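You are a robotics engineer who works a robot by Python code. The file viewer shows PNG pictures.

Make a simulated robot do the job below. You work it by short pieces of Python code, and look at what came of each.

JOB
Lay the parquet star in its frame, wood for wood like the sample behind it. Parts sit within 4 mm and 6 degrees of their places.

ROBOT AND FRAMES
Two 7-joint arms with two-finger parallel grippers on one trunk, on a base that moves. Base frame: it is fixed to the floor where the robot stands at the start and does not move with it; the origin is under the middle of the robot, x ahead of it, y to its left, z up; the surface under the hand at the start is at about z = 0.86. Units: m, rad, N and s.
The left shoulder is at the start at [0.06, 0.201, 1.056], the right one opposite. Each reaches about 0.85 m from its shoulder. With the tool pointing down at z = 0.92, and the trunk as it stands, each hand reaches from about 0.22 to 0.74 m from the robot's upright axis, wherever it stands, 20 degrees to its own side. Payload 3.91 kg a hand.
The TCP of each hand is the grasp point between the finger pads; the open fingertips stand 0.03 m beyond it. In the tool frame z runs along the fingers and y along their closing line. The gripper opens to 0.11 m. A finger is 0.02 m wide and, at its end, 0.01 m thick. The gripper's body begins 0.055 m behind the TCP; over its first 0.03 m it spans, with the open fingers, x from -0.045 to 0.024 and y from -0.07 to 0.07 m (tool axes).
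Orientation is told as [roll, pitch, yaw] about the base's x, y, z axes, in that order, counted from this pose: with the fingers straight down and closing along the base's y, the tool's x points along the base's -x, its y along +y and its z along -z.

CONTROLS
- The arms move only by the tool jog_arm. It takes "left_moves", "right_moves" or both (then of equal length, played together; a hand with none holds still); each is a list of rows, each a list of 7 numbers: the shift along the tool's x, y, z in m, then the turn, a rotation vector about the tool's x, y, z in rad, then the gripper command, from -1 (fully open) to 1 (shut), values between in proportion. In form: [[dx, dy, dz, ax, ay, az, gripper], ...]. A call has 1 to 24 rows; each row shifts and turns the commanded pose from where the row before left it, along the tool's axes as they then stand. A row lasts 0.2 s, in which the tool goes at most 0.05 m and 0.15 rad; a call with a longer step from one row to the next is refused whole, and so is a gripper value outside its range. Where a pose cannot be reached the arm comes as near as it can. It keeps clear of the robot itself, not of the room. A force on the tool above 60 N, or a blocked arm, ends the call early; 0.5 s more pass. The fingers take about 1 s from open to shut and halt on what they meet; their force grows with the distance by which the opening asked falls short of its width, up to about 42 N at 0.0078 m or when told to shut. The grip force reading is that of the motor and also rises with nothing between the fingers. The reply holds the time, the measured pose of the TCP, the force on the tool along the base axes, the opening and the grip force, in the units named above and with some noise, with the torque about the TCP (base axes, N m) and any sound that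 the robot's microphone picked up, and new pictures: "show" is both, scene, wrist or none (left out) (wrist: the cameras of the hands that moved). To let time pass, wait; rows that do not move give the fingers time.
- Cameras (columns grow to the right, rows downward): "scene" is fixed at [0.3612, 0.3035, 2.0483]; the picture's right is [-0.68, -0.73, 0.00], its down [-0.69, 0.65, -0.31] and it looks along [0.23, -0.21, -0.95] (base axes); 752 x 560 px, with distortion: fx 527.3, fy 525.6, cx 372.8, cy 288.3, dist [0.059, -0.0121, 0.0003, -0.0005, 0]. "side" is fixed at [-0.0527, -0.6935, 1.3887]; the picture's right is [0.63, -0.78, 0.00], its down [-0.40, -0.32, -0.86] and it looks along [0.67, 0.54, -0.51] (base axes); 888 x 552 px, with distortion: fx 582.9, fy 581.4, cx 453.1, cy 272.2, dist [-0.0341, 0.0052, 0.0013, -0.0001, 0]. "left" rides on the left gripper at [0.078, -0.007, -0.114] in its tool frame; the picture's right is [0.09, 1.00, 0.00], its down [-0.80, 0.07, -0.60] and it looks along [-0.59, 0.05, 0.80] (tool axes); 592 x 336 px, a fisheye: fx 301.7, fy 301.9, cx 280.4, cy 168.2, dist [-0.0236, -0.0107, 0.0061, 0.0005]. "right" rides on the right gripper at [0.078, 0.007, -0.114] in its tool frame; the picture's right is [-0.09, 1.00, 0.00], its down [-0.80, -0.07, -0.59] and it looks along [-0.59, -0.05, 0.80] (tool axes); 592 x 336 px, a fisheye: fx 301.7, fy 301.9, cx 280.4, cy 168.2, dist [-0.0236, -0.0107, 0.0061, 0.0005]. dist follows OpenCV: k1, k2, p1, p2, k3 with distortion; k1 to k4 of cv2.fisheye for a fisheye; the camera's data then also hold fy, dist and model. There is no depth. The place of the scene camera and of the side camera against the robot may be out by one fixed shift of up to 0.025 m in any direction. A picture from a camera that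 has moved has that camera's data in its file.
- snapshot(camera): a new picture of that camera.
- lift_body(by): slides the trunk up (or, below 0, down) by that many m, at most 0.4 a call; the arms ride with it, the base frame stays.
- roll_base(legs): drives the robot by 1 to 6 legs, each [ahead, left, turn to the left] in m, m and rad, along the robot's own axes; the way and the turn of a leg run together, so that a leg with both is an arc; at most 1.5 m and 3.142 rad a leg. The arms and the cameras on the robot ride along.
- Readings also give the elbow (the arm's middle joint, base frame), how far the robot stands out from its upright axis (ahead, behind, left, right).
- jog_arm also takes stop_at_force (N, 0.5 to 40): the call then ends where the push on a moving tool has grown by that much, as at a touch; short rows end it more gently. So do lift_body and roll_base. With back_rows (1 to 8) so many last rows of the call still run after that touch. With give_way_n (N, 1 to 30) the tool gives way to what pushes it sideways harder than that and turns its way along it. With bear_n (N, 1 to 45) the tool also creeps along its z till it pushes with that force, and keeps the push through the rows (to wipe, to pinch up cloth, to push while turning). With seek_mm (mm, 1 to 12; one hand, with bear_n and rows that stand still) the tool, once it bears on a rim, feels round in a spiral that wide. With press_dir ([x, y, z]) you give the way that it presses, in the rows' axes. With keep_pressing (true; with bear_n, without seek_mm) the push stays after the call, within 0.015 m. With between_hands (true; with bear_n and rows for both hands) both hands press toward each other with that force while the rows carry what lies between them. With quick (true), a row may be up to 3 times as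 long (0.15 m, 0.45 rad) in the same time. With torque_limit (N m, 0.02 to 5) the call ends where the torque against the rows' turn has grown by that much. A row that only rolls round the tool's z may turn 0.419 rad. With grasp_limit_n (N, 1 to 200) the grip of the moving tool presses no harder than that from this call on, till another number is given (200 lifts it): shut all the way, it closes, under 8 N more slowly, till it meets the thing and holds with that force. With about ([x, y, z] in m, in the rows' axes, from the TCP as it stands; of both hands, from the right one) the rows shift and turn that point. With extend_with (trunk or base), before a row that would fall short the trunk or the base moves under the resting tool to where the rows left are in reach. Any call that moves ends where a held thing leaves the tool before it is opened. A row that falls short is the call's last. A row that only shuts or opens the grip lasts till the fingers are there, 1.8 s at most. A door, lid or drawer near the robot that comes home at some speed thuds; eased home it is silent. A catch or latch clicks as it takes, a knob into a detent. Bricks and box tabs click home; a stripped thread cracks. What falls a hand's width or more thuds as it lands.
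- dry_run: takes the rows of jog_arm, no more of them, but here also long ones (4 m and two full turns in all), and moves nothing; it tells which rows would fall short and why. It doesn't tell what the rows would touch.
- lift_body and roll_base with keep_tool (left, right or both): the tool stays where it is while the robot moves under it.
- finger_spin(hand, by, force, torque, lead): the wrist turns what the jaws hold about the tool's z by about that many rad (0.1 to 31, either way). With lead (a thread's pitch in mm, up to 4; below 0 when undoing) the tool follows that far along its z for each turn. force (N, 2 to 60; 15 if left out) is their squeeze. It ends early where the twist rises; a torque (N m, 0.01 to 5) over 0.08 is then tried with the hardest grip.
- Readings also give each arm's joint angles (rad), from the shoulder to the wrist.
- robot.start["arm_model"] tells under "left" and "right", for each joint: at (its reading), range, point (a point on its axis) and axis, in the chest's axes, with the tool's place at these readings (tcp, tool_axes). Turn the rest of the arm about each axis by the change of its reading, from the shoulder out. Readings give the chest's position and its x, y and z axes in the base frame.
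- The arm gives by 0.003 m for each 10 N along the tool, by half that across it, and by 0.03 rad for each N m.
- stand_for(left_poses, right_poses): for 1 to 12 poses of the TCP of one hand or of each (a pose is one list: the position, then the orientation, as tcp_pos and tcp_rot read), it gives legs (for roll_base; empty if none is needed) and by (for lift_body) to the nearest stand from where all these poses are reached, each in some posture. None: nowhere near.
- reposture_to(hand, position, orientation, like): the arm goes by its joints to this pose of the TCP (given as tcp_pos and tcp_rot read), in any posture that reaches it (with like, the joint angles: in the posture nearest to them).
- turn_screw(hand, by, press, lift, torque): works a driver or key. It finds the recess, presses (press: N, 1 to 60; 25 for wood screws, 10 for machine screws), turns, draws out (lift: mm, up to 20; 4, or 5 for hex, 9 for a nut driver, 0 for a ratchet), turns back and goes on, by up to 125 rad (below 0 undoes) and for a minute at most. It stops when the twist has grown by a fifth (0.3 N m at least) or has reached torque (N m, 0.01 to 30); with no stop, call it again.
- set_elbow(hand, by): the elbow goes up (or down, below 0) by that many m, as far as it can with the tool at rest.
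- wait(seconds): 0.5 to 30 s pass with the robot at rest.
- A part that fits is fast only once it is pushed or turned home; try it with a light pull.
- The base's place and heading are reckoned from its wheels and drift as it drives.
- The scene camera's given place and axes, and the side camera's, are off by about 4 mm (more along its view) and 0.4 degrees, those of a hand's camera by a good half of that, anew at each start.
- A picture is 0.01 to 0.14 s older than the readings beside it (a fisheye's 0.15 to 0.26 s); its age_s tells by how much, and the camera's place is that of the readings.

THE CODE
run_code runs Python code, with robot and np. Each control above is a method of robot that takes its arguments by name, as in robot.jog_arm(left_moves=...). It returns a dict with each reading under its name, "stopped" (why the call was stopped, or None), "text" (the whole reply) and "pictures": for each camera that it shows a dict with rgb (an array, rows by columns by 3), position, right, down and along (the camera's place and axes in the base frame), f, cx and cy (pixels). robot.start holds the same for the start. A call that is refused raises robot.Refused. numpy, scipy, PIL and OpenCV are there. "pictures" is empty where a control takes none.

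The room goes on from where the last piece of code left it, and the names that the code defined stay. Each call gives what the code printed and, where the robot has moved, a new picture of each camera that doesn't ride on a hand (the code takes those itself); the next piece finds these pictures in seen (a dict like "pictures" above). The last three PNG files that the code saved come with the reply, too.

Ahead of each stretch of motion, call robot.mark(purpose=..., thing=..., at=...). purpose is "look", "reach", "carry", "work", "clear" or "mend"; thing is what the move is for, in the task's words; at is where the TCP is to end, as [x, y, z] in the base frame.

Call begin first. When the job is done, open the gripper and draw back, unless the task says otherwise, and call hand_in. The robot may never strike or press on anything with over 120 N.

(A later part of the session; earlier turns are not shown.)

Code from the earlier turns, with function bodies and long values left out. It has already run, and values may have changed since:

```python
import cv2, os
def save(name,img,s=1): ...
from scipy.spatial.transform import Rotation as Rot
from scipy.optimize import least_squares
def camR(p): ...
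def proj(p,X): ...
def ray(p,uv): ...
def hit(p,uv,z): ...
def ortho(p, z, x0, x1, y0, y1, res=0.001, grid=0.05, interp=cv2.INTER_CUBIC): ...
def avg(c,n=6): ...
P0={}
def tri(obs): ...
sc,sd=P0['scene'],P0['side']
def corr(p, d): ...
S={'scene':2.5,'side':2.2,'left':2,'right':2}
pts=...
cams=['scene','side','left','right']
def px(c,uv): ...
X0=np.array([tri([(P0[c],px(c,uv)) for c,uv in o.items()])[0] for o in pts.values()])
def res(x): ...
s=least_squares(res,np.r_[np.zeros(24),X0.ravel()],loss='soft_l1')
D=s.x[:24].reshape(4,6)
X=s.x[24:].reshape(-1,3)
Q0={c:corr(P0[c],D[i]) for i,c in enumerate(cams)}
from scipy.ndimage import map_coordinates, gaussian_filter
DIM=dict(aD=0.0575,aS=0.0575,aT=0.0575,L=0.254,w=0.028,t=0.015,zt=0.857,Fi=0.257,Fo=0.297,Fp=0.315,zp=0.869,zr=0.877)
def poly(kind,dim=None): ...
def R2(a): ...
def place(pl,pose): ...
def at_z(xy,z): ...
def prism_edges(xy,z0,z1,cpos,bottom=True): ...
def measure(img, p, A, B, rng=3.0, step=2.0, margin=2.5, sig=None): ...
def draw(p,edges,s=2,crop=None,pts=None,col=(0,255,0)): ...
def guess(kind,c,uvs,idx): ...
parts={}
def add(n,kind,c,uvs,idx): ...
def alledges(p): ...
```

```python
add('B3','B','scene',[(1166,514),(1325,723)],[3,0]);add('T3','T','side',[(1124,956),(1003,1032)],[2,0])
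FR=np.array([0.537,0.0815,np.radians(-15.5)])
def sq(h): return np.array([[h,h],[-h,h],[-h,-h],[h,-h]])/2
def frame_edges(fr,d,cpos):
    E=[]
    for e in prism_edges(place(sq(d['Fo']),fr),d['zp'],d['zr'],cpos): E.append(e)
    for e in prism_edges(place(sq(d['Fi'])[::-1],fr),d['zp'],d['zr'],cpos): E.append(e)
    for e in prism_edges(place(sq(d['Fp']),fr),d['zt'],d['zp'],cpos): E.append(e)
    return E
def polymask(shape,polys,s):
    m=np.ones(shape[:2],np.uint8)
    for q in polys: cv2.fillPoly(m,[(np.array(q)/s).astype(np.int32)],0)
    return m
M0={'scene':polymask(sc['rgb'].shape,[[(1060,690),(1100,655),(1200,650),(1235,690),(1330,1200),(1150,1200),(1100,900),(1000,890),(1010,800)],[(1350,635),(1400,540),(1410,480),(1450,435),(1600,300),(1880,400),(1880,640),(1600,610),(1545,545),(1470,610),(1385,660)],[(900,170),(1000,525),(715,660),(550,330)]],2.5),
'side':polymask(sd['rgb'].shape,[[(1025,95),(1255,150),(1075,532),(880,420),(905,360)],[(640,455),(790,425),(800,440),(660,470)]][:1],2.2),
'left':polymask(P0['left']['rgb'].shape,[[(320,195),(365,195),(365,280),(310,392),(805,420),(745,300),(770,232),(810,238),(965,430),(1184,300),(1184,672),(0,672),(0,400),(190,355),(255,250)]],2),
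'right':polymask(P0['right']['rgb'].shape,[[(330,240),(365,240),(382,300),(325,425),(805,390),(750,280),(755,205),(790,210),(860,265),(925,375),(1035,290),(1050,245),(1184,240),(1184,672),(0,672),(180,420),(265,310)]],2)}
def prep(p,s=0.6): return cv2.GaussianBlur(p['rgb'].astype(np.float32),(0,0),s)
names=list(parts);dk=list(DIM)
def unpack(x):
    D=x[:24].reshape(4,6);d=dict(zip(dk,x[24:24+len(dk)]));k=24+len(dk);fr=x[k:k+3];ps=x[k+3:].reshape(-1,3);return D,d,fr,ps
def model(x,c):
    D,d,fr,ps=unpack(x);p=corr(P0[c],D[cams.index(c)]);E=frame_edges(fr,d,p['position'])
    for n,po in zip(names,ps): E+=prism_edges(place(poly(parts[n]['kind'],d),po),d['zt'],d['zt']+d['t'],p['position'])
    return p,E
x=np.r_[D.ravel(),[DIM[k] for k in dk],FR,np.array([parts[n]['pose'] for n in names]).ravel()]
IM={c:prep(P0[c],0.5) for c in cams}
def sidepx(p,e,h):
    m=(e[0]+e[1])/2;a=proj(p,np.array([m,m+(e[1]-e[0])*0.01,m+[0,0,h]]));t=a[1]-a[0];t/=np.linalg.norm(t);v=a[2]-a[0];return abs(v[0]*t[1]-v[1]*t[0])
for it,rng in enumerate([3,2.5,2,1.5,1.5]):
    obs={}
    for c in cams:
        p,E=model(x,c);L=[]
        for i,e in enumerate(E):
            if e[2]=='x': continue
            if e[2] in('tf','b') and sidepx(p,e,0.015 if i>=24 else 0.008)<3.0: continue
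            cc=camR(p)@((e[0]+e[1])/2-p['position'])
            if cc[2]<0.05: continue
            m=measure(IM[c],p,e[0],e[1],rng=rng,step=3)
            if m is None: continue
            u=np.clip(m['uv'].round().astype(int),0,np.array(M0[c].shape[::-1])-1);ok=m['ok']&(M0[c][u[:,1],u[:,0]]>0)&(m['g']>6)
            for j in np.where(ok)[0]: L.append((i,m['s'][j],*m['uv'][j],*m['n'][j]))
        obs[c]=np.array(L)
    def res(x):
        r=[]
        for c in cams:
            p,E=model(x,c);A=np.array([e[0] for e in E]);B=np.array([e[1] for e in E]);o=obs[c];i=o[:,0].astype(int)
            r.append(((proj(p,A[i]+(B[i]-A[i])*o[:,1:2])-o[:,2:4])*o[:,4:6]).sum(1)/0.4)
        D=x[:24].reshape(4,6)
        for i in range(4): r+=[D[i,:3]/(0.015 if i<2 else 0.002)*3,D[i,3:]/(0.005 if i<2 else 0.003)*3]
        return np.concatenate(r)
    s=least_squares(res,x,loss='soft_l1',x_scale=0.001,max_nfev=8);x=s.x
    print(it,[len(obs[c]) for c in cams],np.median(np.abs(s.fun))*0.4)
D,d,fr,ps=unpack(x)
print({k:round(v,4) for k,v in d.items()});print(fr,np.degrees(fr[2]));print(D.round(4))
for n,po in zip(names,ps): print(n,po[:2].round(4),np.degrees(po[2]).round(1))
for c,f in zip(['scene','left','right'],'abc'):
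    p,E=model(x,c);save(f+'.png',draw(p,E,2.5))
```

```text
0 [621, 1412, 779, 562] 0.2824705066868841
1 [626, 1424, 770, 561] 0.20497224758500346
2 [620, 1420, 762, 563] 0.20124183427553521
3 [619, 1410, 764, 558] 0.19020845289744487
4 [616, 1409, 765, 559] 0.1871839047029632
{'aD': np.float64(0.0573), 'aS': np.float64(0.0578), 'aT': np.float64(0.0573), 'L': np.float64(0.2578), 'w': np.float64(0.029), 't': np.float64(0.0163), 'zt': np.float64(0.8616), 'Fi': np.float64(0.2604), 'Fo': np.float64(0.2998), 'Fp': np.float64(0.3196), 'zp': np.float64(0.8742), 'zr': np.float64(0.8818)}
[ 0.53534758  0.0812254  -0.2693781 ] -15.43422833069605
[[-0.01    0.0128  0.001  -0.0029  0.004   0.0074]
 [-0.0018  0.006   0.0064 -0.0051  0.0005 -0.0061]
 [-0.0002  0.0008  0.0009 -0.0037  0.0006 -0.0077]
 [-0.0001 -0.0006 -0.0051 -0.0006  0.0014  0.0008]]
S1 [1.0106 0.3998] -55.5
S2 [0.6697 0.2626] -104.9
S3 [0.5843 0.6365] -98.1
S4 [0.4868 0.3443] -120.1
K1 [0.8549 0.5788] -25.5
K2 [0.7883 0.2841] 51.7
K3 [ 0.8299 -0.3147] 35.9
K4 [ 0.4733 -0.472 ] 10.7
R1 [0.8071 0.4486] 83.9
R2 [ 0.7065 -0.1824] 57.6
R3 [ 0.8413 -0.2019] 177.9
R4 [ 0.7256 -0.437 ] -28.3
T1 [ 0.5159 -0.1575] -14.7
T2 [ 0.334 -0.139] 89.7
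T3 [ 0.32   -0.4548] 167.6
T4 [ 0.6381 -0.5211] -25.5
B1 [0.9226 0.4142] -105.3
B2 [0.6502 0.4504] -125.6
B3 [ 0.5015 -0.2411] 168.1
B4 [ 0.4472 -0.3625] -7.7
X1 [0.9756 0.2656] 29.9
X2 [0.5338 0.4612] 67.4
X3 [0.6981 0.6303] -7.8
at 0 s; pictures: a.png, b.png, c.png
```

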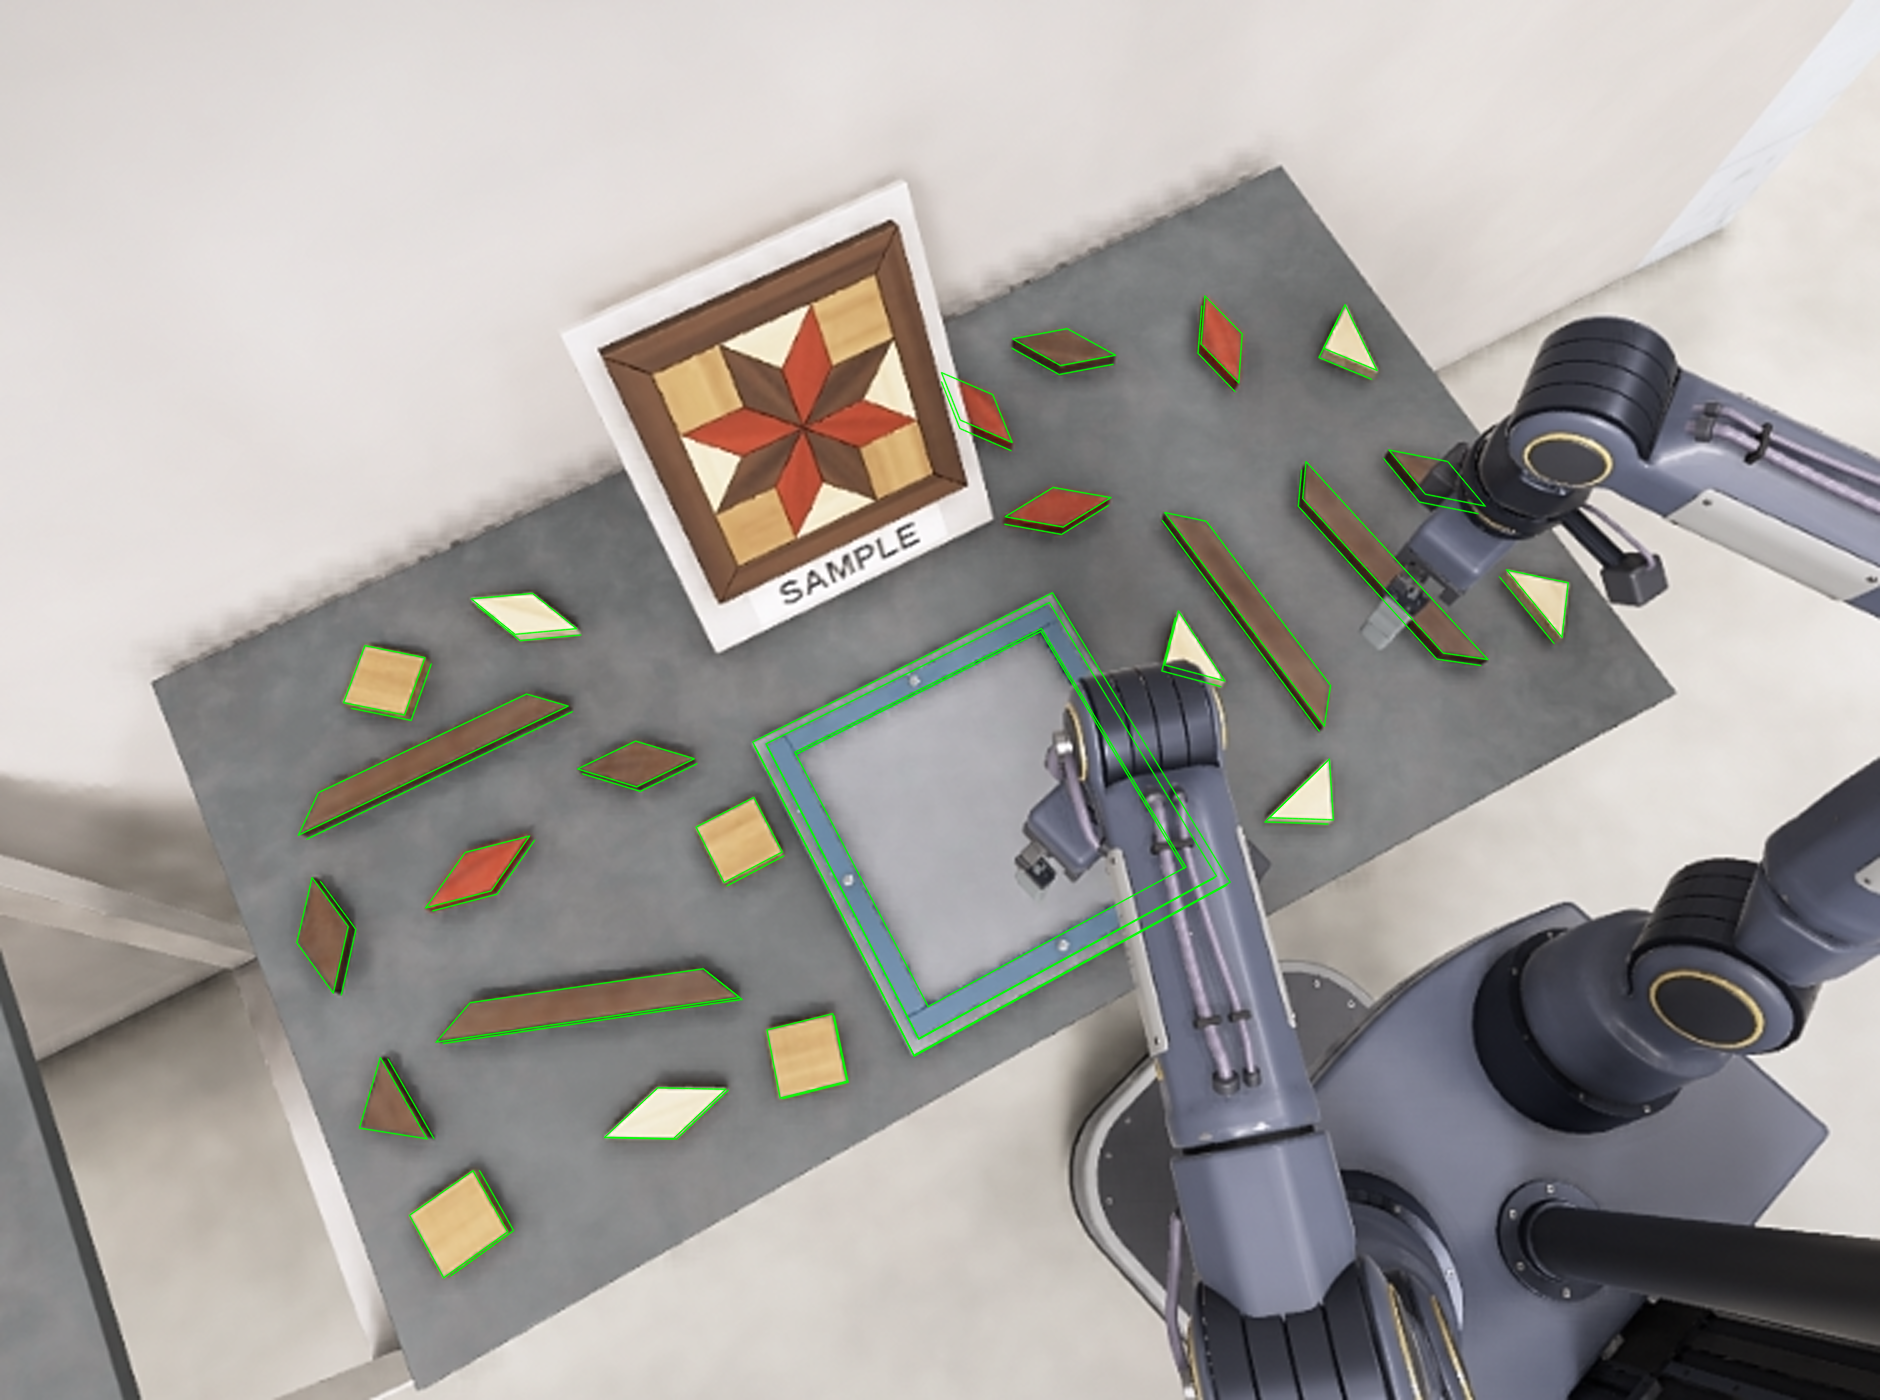

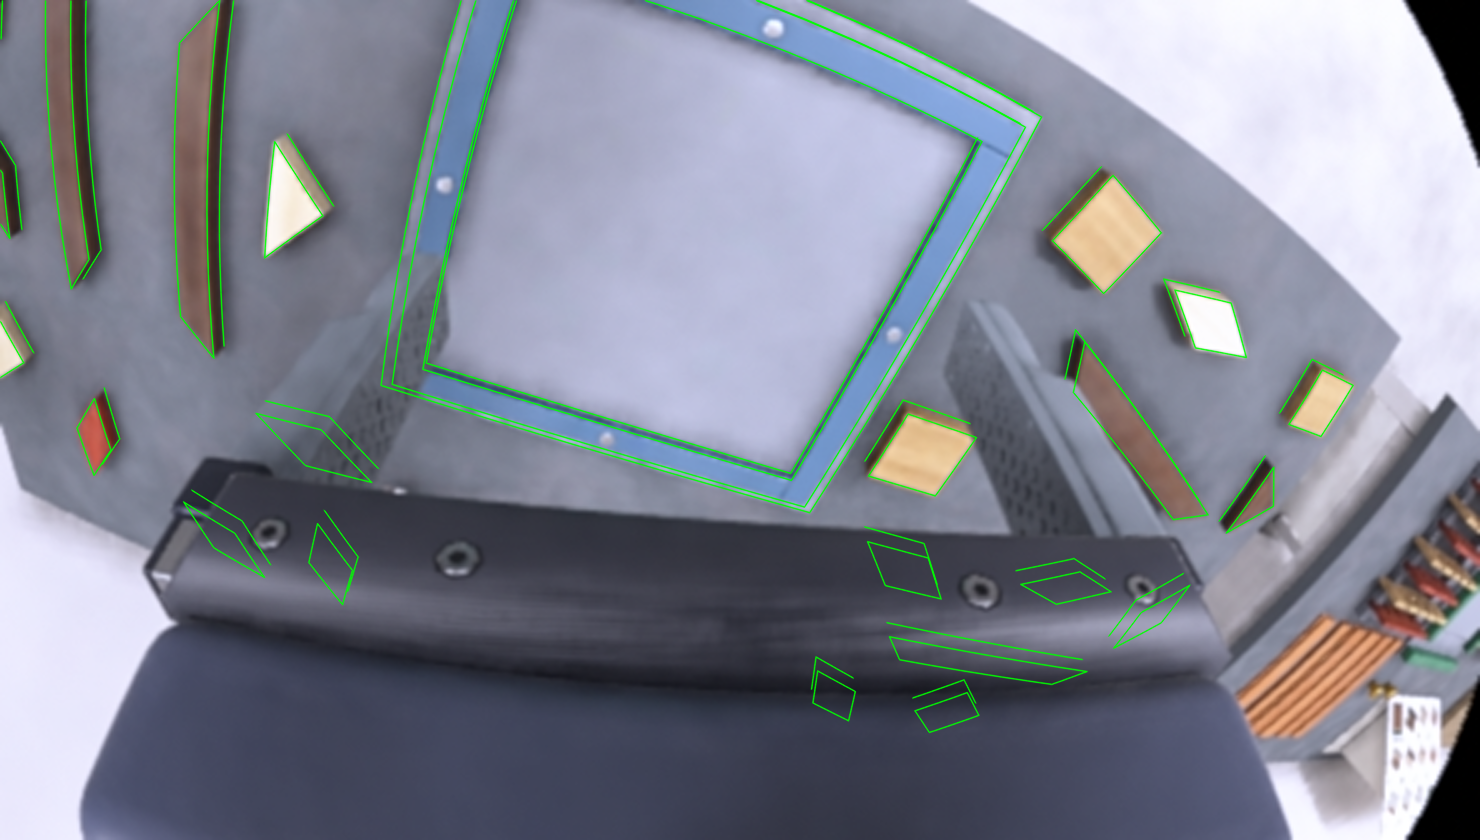

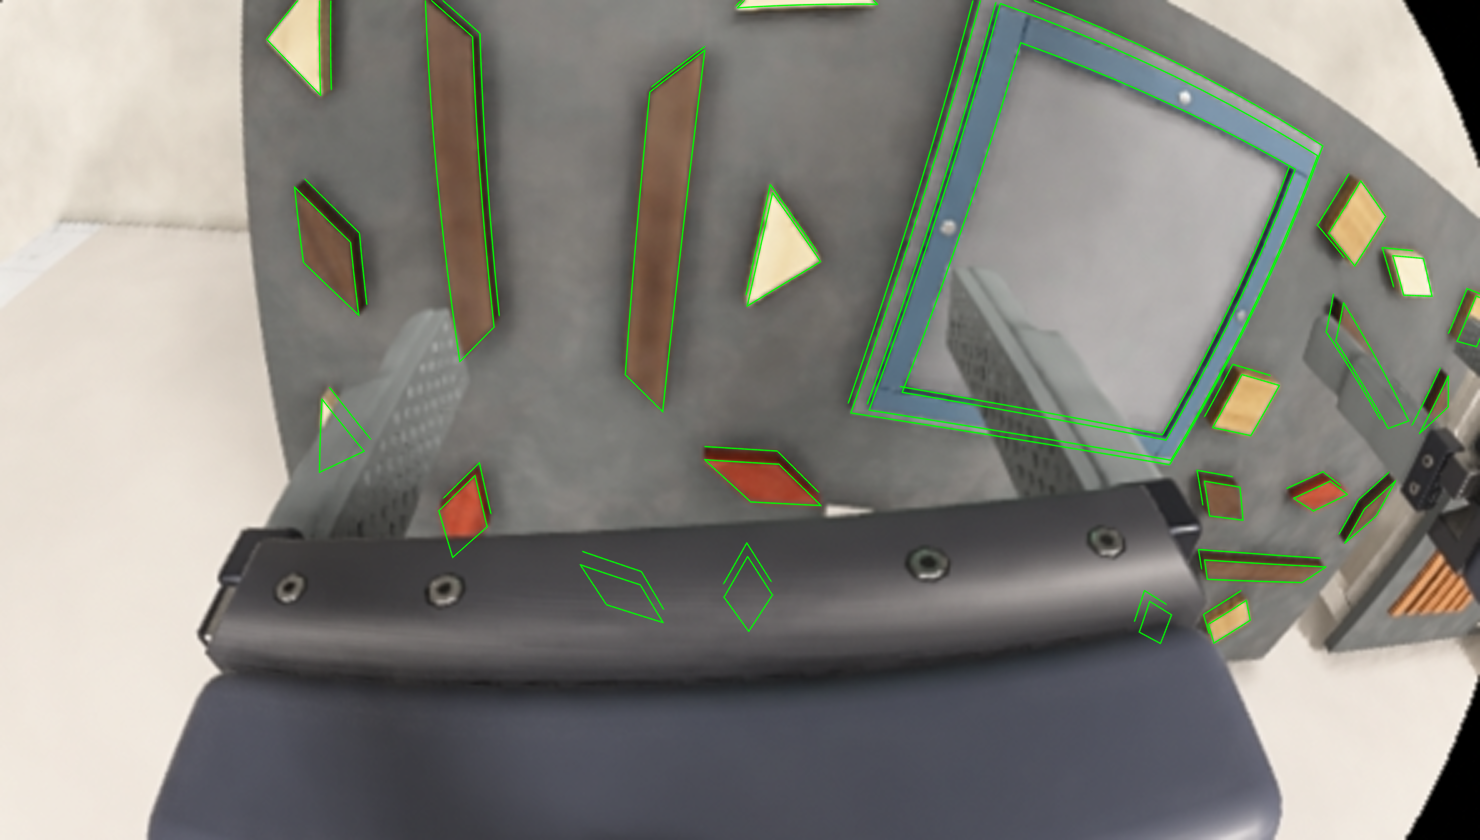

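```python
DIM.update({k:float(v) for k,v in d.items()});FR=fr.copy();D0=D.copy()
for n,po in zip(names,ps): parts[n]['pose']=po.copy()
Q0={c:corr(P0[c],D[i]) for i,c in enumerate(cams)}
def T2(a,b): return tri([(Q0['scene'],px('scene',a)),(Q0['side'],px('side',b))])
brd={}
for n,a,b in [('TL',(562,333),(1025,101)),('TR',(905,180),(1252,152)),('BL',(718,652),(887,415)),('BR',(991,519),(1073,528)),('sTL',(601,352),(1019,116)),('sTR',(892,222),(1203,163)),('sBL',(719,600),(911,362)),('sBR',(966,484),(1071,447)),('c',(803,427),(1043,272)),('chest',(1570,903),(478,985))]:
    brd[n],e=T2(a,b);print(n,brd[n].round(3),e)
def rect(c,N=700):
    g=np.linspace(-0.1,1.1,N);a,b=np.meshgrid(g,g)
    X=brd['sTL']+a[...,None]*(brd['sTR']-brd['sTL'])+b[...,None]*(brd['sBL']-brd['sTL'])
    uv=proj(Q0[c],X).astype(np.float32);return cv2.remap(Q0[c]['rgb'],uv[...,0],uv[...,1],cv2.INTER_CUBIC)
save('a.png',np.hstack([rect('scene'),rect('side')]))
tc=hit(Q0['scene'],np.array([px('scene',u) for u in [(417,1388),(1675,692),(1282,166),(152,683)]]),DIM['zt'])
th=FR[2]
def uv_(X): return np.asarray(X)[...,:2]@R2(th)
print('table',uv_(tc).round(3),np.degrees(np.arctan2(*(tc[0]-tc[1])[1::-1]))-90)
print('frame',uv_(FR));print({k:np.r_[uv_(v),v[2]].round(3) for k,v in brd.items()})
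for n in names: print(n,uv_(parts[n]['pose']).round(3),np.degrees(parts[n]['pose'][2]-th).round(1))
print('chest outline',hit(Q0['scene'],np.array([px('scene',u) for u in [(1570,903),(1490,935),(1400,990),(1320,1070),(1828,1133)]]),0.91).round(3))
for u in [(478,985),(512,1110),(330,1212)]:
    v=ray(Q0['side'],px('side',u))[0]
    for y in (-0.21,-0.23,-0.25): print(u,y,(Q0['side']['position']+v*(y-Q0['side']['position'][1])/v[1]).round(3))
```

```text
TL [0.987 0.113 1.162] [array([0. , 0.5]), array([ 0.3, -0.2])]
TR [ 0.911 -0.177  1.163] [array([ 0.1, -0.6]), array([-0.5,  0.4])]
BL [0.822 0.157 0.873] [array([-0. , -0.2]), array([-0.2,  0.1])]
BR [ 0.746 -0.13   0.869] [array([-0. , -0.7]), array([-0.8,  0.4])]
sTL [0.961 0.099 1.153] [array([0. , 0.3]), array([ 0.2, -0.2])]
sTR [ 0.893 -0.145  1.154] [array([-0. ,  0.5]), array([ 0.5, -0.3])]
sBL [0.835 0.132 0.932] [array([0. , 0.4]), array([ 0.3, -0.2])]
sBR [ 0.766 -0.113  0.934] [array([-0. , -0.1]), array([-0.1,  0. ])]
c [ 0.861 -0.007  1.043] [array([-0. , -0.2]), array([-0.2,  0.1])]
chest [ 0.128 -0.222  0.899] [array([-0.3, -0.5]), array([-1.2,  0.4])]
table [[ 0.297  0.846]
 [ 0.295 -0.404]
 [ 0.974 -0.406]
 [ 0.972  0.846]] -15.517892245301567
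frame [0.49442445 0.22076927]
{'TL': array([0.922, 0.371, 1.162]), 'TR': array([0.926, 0.071, 1.163]), 'BL': array([0.751, 0.37 , 0.873]), 'BR': array([0.754, 0.073, 0.869]), 'sTL': array([0.9  , 0.351, 1.153]), 'sTR': array([0.899, 0.097, 1.154]), 'sBL': array([0.77 , 0.35 , 0.932]), 'sBR': array([0.768, 0.095, 0.934]), 'c': array([0.832, 0.222, 1.043]), 'chest': array([ 0.183, -0.18 ,  0.899])}
S1 [0.868 0.654] -40.1
S2 [0.576 0.431] -89.5
S3 [0.394 0.769] -82.7
S4 [0.378 0.461] -104.6
K1 [0.67  0.785] -10.1
K2 [0.684 0.484] 67.1
K3 [ 0.884 -0.082] 51.3
K4 [ 0.582 -0.329] 26.1
R1 [0.659 0.647] 99.4
R2 [0.73  0.012] 73.1
R3 [0.865 0.029] 193.3
R4 [ 0.816 -0.228] -12.8
T1 [ 0.539 -0.015] 0.7
T2 [ 0.359 -0.045] 105.1
T3 [ 0.429 -0.353] 183.1
T4 [ 0.754 -0.333] -10.1
B1 [0.779 0.645] -89.9
B2 [0.507 0.607] -110.1
B3 [ 0.548 -0.099] 183.5
B4 [ 0.528 -0.23 ] 7.7
X1 [0.87  0.516] 45.3
X2 [0.392 0.587] 82.9
X3 [0.505 0.793] 7.6
chest outline [[ 0.129 -0.216  0.91 ]
 [ 0.158 -0.146  0.91 ]
 [ 0.18  -0.055  0.91 ]
 [ 0.182  0.043  0.91 ]
 [-0.123 -0.215  0.91 ]]
(478, 985) -0.21 [ 0.134 -0.21   0.887]
(478, 985) -0.23 [ 0.126 -0.23   0.907]
(478, 985) -0.25 [ 0.119 -0.25   0.928]
(512, 1110) -0.21 [ 0.132 -0.21   0.792]
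(512, 1110) -0.23 [ 0.125 -0.23   0.816]
(512, 1110) -0.25 [ 0.117 -0.25   0.841]
(330, 1212) -0.21 [ 0.036 -0.21   0.812]
(330, 1212) -0.23 [ 0.032 -0.23   0.836]
(330, 1212) -0.25 [ 0.029 -0.25   0.86 ]
at 0 s; pictures: a.png
```

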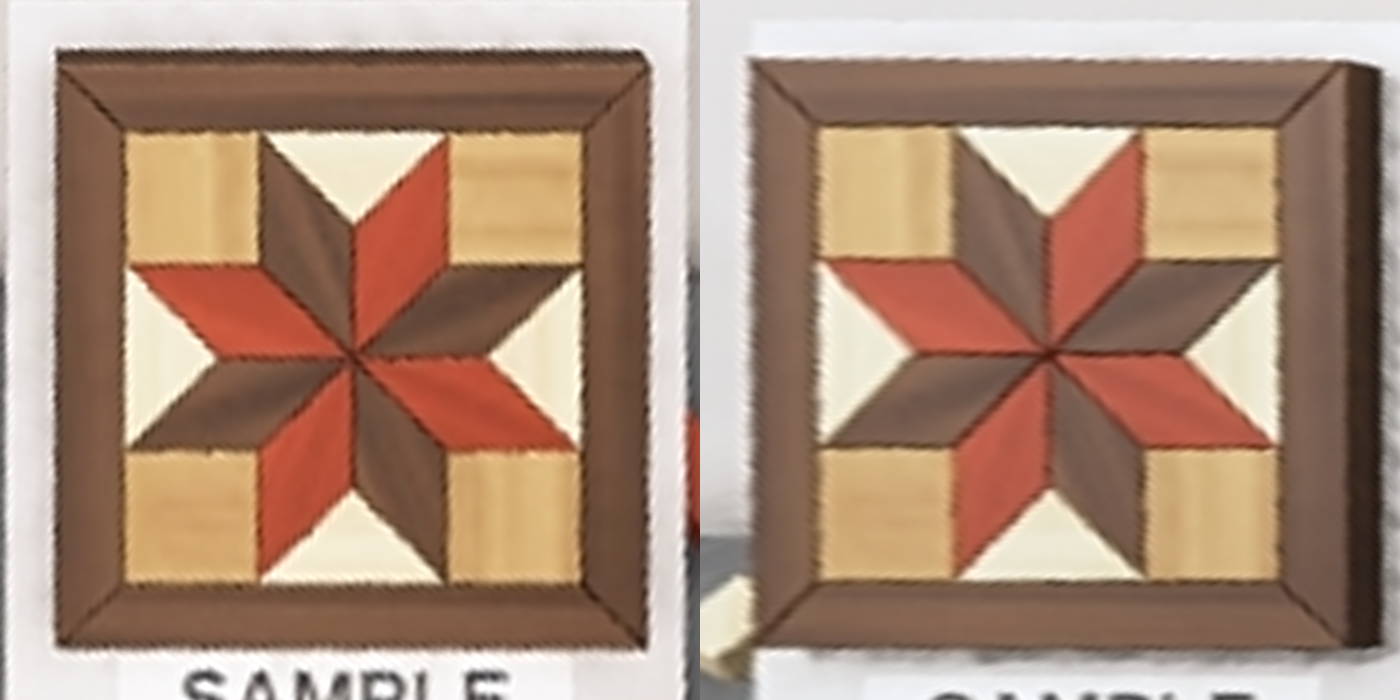

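```python
AM=robot.start['arm_model']
R0=np.diag([-1.,1,-1])
def rpy2R(r): return Rot.from_euler('xyz',r).as_matrix()@R0
def R2rpy(R): return Rot.from_matrix(R@R0.T).as_euler('xyz')
def rodr(a,t):
    K=np.array([[0,-a[2],a[1]],[a[2],0,-a[0]],[-a[1],a[0],0]]);return np.eye(3)+np.sin(t)*K+(1-np.cos(t))*K@K
for h in AM:
    m=AM[h];m['P']=np.array(m['point']);m['A']=np.array(m['axis']);m['A']/=np.linalg.norm(m['A'],axis=1)[:,None];m['lim']=np.array(m['range'])
def fk(h,q,full=False):
    m=AM[h];R=np.eye(3);t=np.zeros(3);Ps=[];As=[]
    for i in range(7):
        Ps.append(R@m['P'][i]+t);As.append(R@m['A'][i])
        Ri=rodr(m['A'][i],q[i]-m['at'][i]);t=R@(m['P'][i]-Ri@m['P'][i])+t;R=R@Ri
    p=R@np.array(m['tcp'])+t;Rt=R@np.array(m['tool_axes']).T
    return (p,Rt,np.array(Ps),np.array(As)) if full else (p,Rt)
for q4 in [0.035,0.1,0.2,0.3,0.4,0.5,0.7]:
    q=np.array(AM['left']['at']);q[3]=q4;p,R,Ps,As=fk('left',q,True);print(q4,np.linalg.norm(Ps[5]-Ps[1]).round(4),end='; ')
print()
def boxE(p,R,lo,hi):
    E=[];lo=np.array(lo);hi=np.array(hi)
    for ax in range(3):
        o=[k for k in range(3) if k!=ax]
        for a in (lo,hi):
            for b in (lo,hi):
                A=np.zeros(3);A[o[0]]=a[o[0]];A[o[1]]=b[o[1]];B=A.copy();A[ax]=lo[ax];B[ax]=hi[ax];E.append((p+R@A,p+R@B))
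    return E
E=[]
for h in ['left','right']:
    p=np.array(robot.start[h+'_tcp_pos']);R=rpy2R(robot.start[h+'_tcp_rot'])
    E+=boxE(p,R,[-0.045,-0.07,-0.085],[0.024,0.07,-0.055])+boxE(p,R,[-0.01,0.055,0.0],[0.01,0.065,0.03])+boxE(p,R,[-0.01,-0.065,0.0],[0.01,-0.055,0.03])
save('a.png',np.hstack([draw(Q0['side'],E,5,(180,440,0,160))]))
save('b.png',np.hstack([draw(Q0['scene'],E,6,(520,700,110,280))]))
save('c.png',np.hstack([draw(Q0['side'],[],5,(180,440,0,160))]))
```

```text
0.035 0.6498; 0.1 0.6491; 0.2 0.6467; 0.3 0.6426; 0.4 0.637; 0.5 0.6297; 0.7 0.6106;
at 0 s; pictures: a.png, b.png, c.png
```

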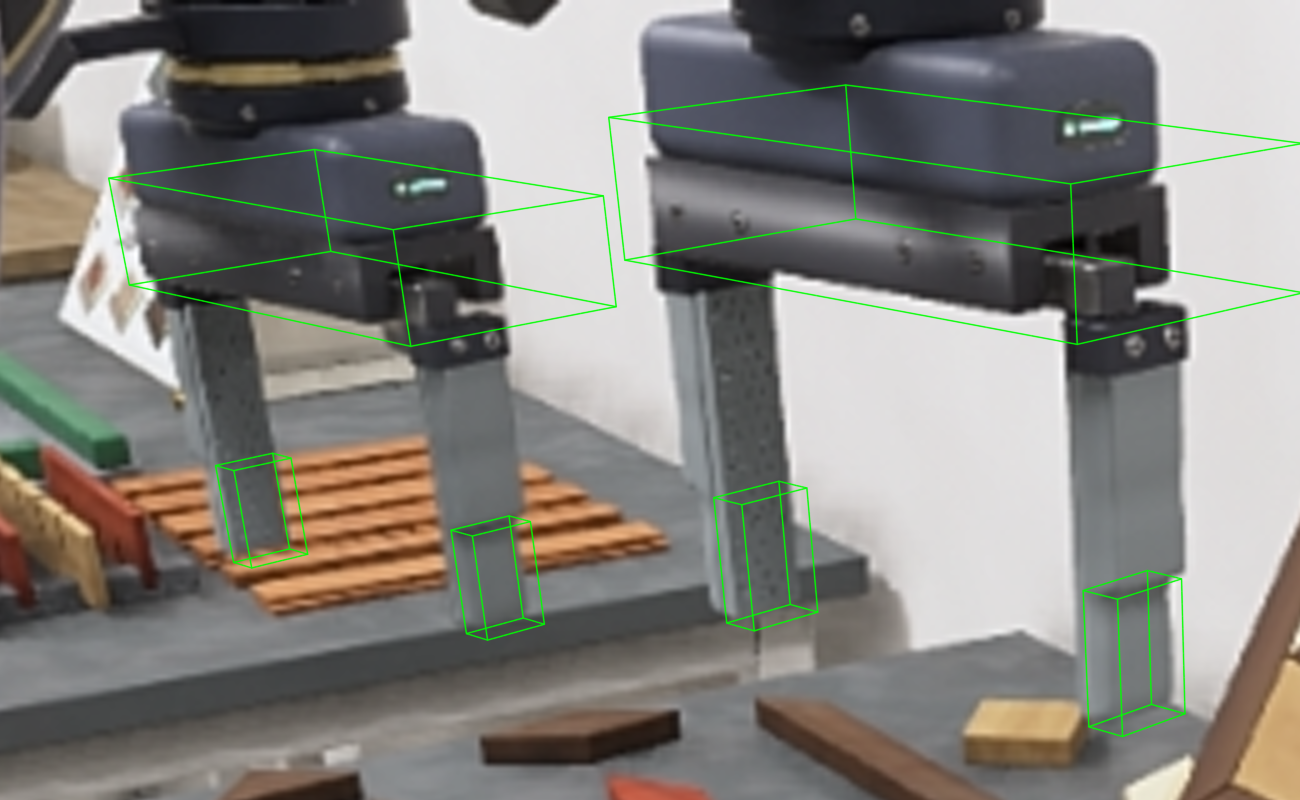

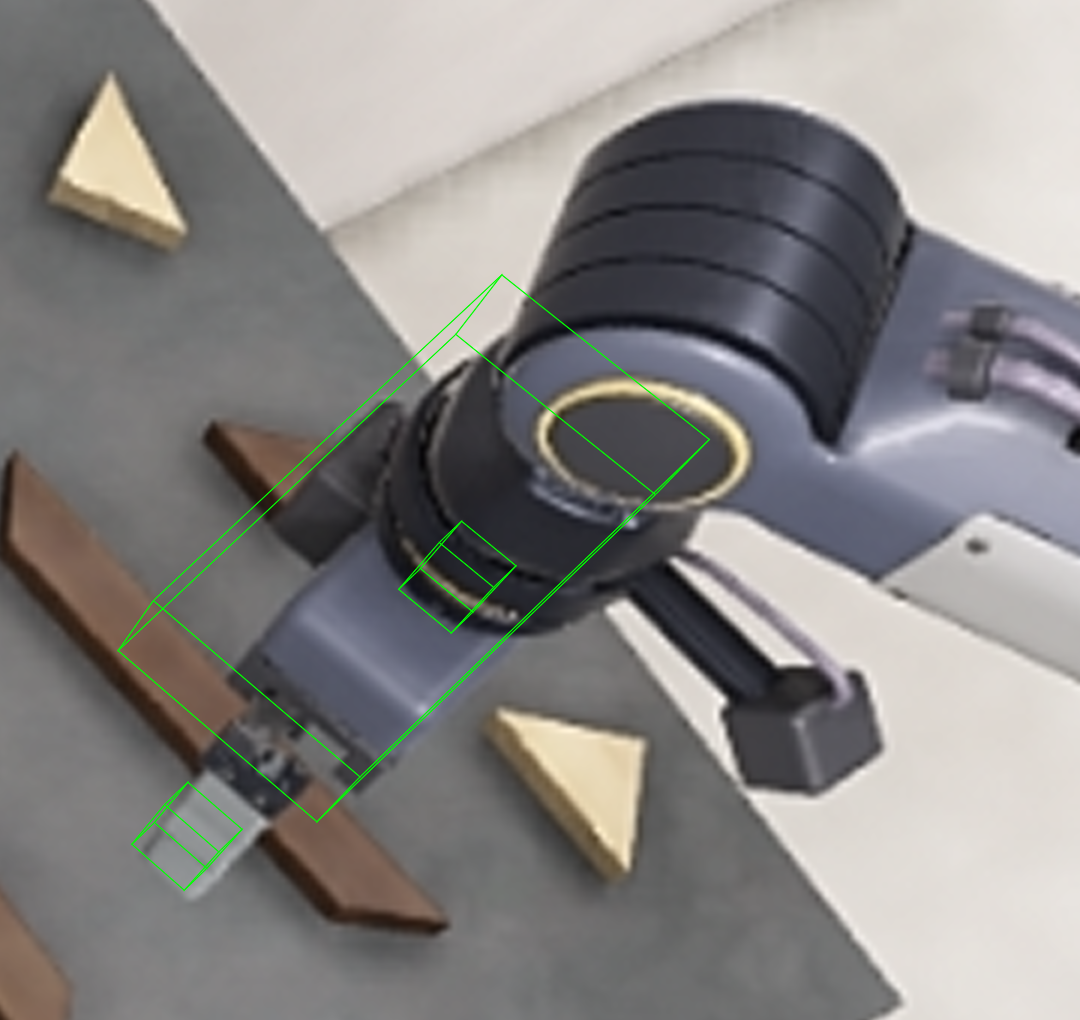

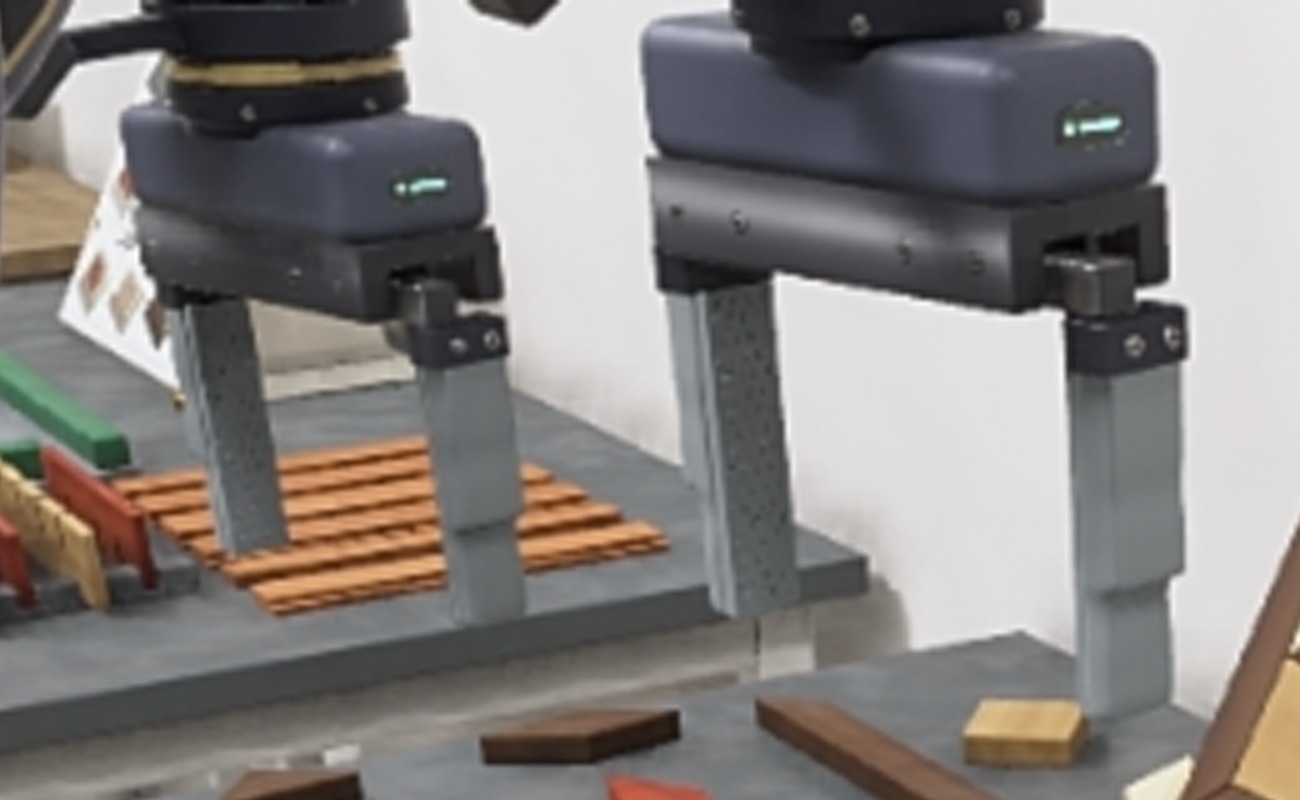

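```python
LOG=[]
last=dict(robot.start)
def keep(r):
    global last
    last={**last,**{k:v for k,v in r.items() if k!='pictures'}};LOG.append({k:v for k,v in r.items() if k!='pictures'});return r
SH=[]   # hand pictures with their readings
def shot(h,n=4,tag=''):
    p,ps=avg(h,n);p['hand']=h;p['tag']=tag;p['rd']=dict(last);SH.append(p);return p
for h in ['left','right']:
    p=dict(P0[h]);p.update(hand=h,tag='start',rd=dict(last));SH.append(p)
robot.mark(purpose='reach',thing='border strip',at=[0.438,0.086,1.231])
r=keep(robot.lift_body(by=0.07));print(r['text'])
a=shot('left',tag='lift');b=shot('right',tag='lift')
print(a['position'],b['position'])
s1,_=avg('side',2);save('a.png',s1['rgb'][200:552,0:400],3)
```

```text
time_s: 1.4
left_tcp_pos: [0.4379, 0.0859, 1.2297]
left_tcp_rot: [0.0, 0.001, 0.0]
left_ft_force: [0.3, 0.4, 0.5]
left_wrist_torque: [0.01, 0.01, 0.02]
left_opening: 0.1102
left_gripper_force: 0.1
left_joint angles: [-0.463, 0.386, 0.079, 1.388, -0.328, 1.557, 0.574]
left_elbow: [0.1744, 0.2548, 1.442]
right_tcp_pos: [0.3959, -0.204, 1.2729]
right_tcp_rot: [0.002, 0.002, -0.002]
right_ft_force: [0.2, 0.4, -0.3]
right_wrist_torque: [-0.02, 0.0, 0.02]
right_opening: 0.1099
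right_gripper_force: 0.1
right_joint angles: [-0.068, 0.133, 0.314, 1.454, -0.367, 1.689, 0.365]
right_elbow: [0.1049, -0.3152, 1.4444]
trunk travel left (down, up): [-0.57, 0.02]
robot x, y, heading: [-0.0004, -0.0049, -0.002]
stands out: [0.49, 0.287, 0.33, 0.388]
chest position: [0.0023, -0.0003, 1.1262]
chest axes: [[1.0, 0.0, -0.0016], [0.0, 1.0, 0.0003], [0.0016, -0.0003, 1.0]]
[0.3606 0.0798 1.344 ] [ 0.3184 -0.1973  1.3883]
at 1 s; pictures: scene, side, a.png
```

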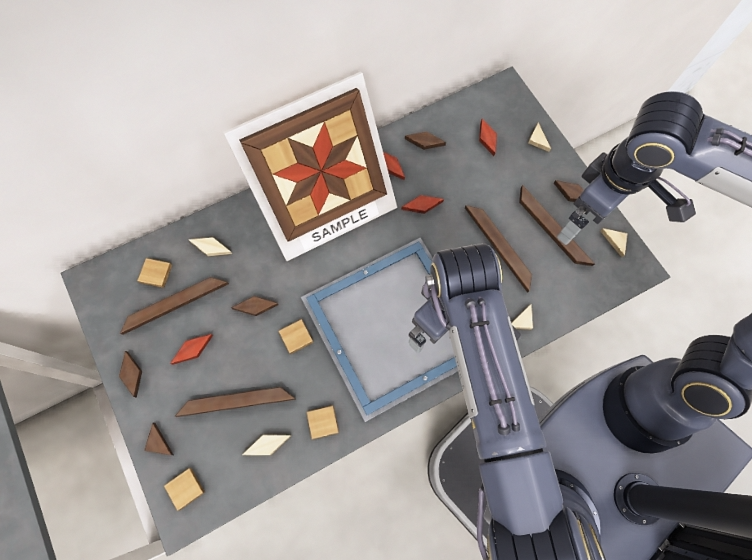

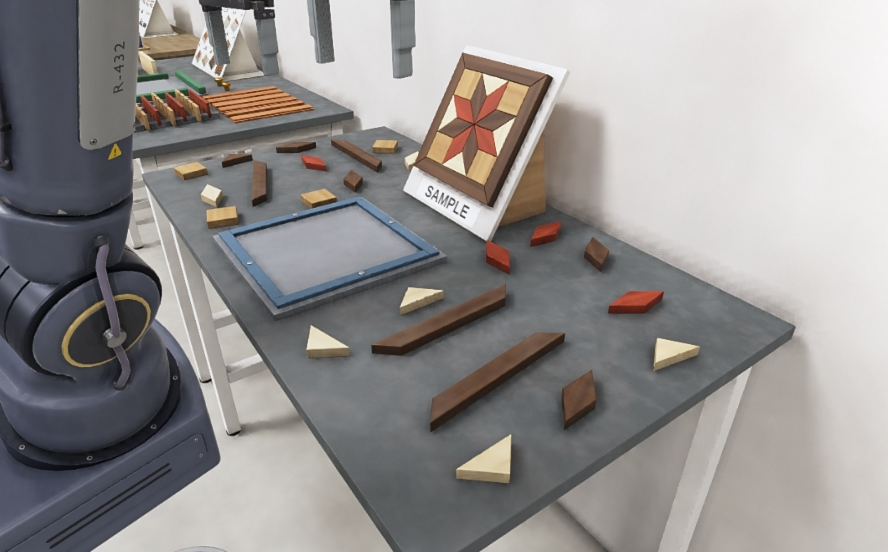

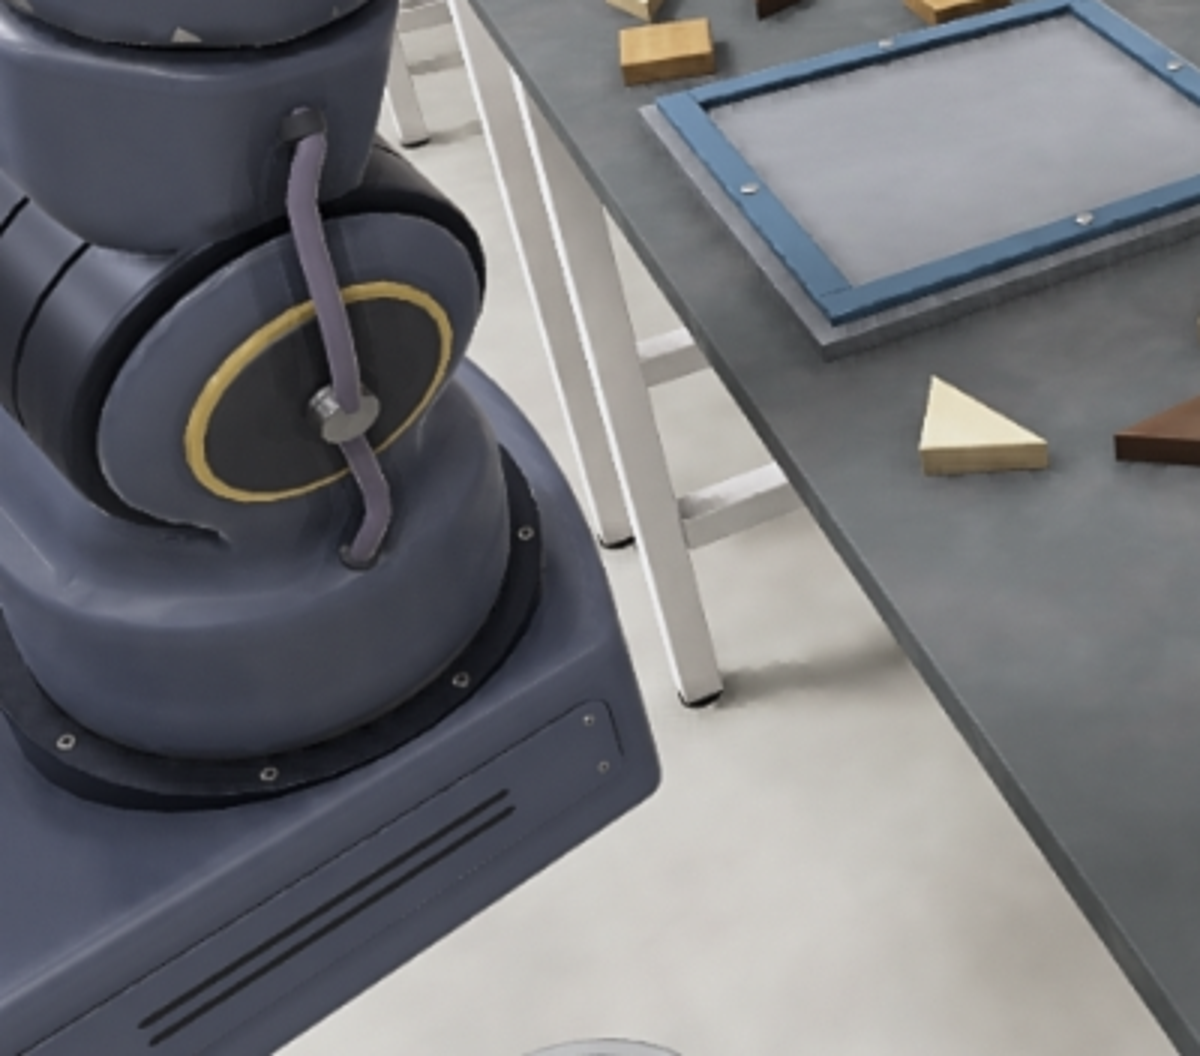

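```python
CH=np.array([[0.13,-0.225],[0.162,-0.15],[0.18,-0.06],[0.185,0],[0.18,0.06],[0.162,0.15],[0.13,0.225]])
def Vm(t): 
    if abs(t)<1e-9: return np.eye(2)
    return np.array([[np.sin(t)/t,-(1-np.cos(t))/t],[(1-np.cos(t))/t,np.sin(t)/t]])
def leg_to(goal):
    b=np.array(last['robot x, y, heading']);dt=goal[2]-b[2];dd=R2(-b[2])@(goal[:2]-b[:2]);al=np.linalg.solve(Vm(dt),dd)
    cl=[]
    for s in np.linspace(0,1,11):
        c=b[:2]+R2(b[2])@Vm(dt*s)@al*s;cl.append(0.296-uv_(place(CH,[*c,b[2]+dt*s]))[:,0].max())
    return [float(al[0]),float(al[1]),float(dt)],np.round(cl,3)
goal=np.r_[R2(th)@[0.083,0.34],th-np.radians(15)]
leg,cl=leg_to(goal);print(goal,leg,cl)
if cl.min()>0.012:
    robot.mark(purpose='reach',thing='border strip',at=[*(goal[:2]+R2(goal[2])@[0.438,0.09]).round(3).tolist(),1.23])
    r=keep(robot.roll_base(legs=[leg]));print(r['text'])
    a=shot('left',tag='stand1');b=shot('right',tag='stand1')
    save('a.png',np.vstack([a['rgb'],b['rgb']]),2)
```

```text
[ 0.17049162  0.30564948 -0.53117749] [0.08401996848816179, 0.34865327043660954, -0.5291774896743837] [0.099 0.105 0.106 0.104 0.1   0.092 0.083 0.071 0.057 0.04  0.018]
time_s: 3.8
left_tcp_pos: [0.5908, 0.1688, 1.2303]
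left_tcp_rot: [0.001, 0.002, -0.521]
left_ft_force: [1.4, -0.2, 0.0]
left_wrist_torque: [-0.01, -0.03, 0.02]
left_opening: 0.1102
left_gripper_force: 0.1
left_joint angles: [-0.464, 0.384, 0.079, 1.386, -0.328, 1.56, 0.574]
left_elbow: [0.4444, 0.4465, 1.4376]
right_tcp_pos: [0.4111, -0.0614, 1.2746]
right_tcp_rot: [0.001, 0.001, -0.521]
right_ft_force: [0.3, 0.5, 0.3]
right_wrist_torque: [0.02, -0.02, 0.01]
right_opening: 0.1099
right_gripper_force: 0.1
right_joint angles: [-0.07, 0.133, 0.316, 1.45, -0.367, 1.693, 0.365]
right_elbow: [0.108, -0.0084, 1.4406]
trunk travel left (down, up): [-0.57, 0.02]
robot x, y, heading: [0.1731, 0.3127, -0.52]
stands out: [0.489, 0.287, 0.329, 0.389]
chest position: [0.1705, 0.3114, 1.1258]
chest axes: [[0.8674, -0.4977, -0.0014], [0.4977, 0.8674, 0.0009], [0.0007, -0.0015, 1.0]]
at 4 s; pictures: scene, side, a.png
```

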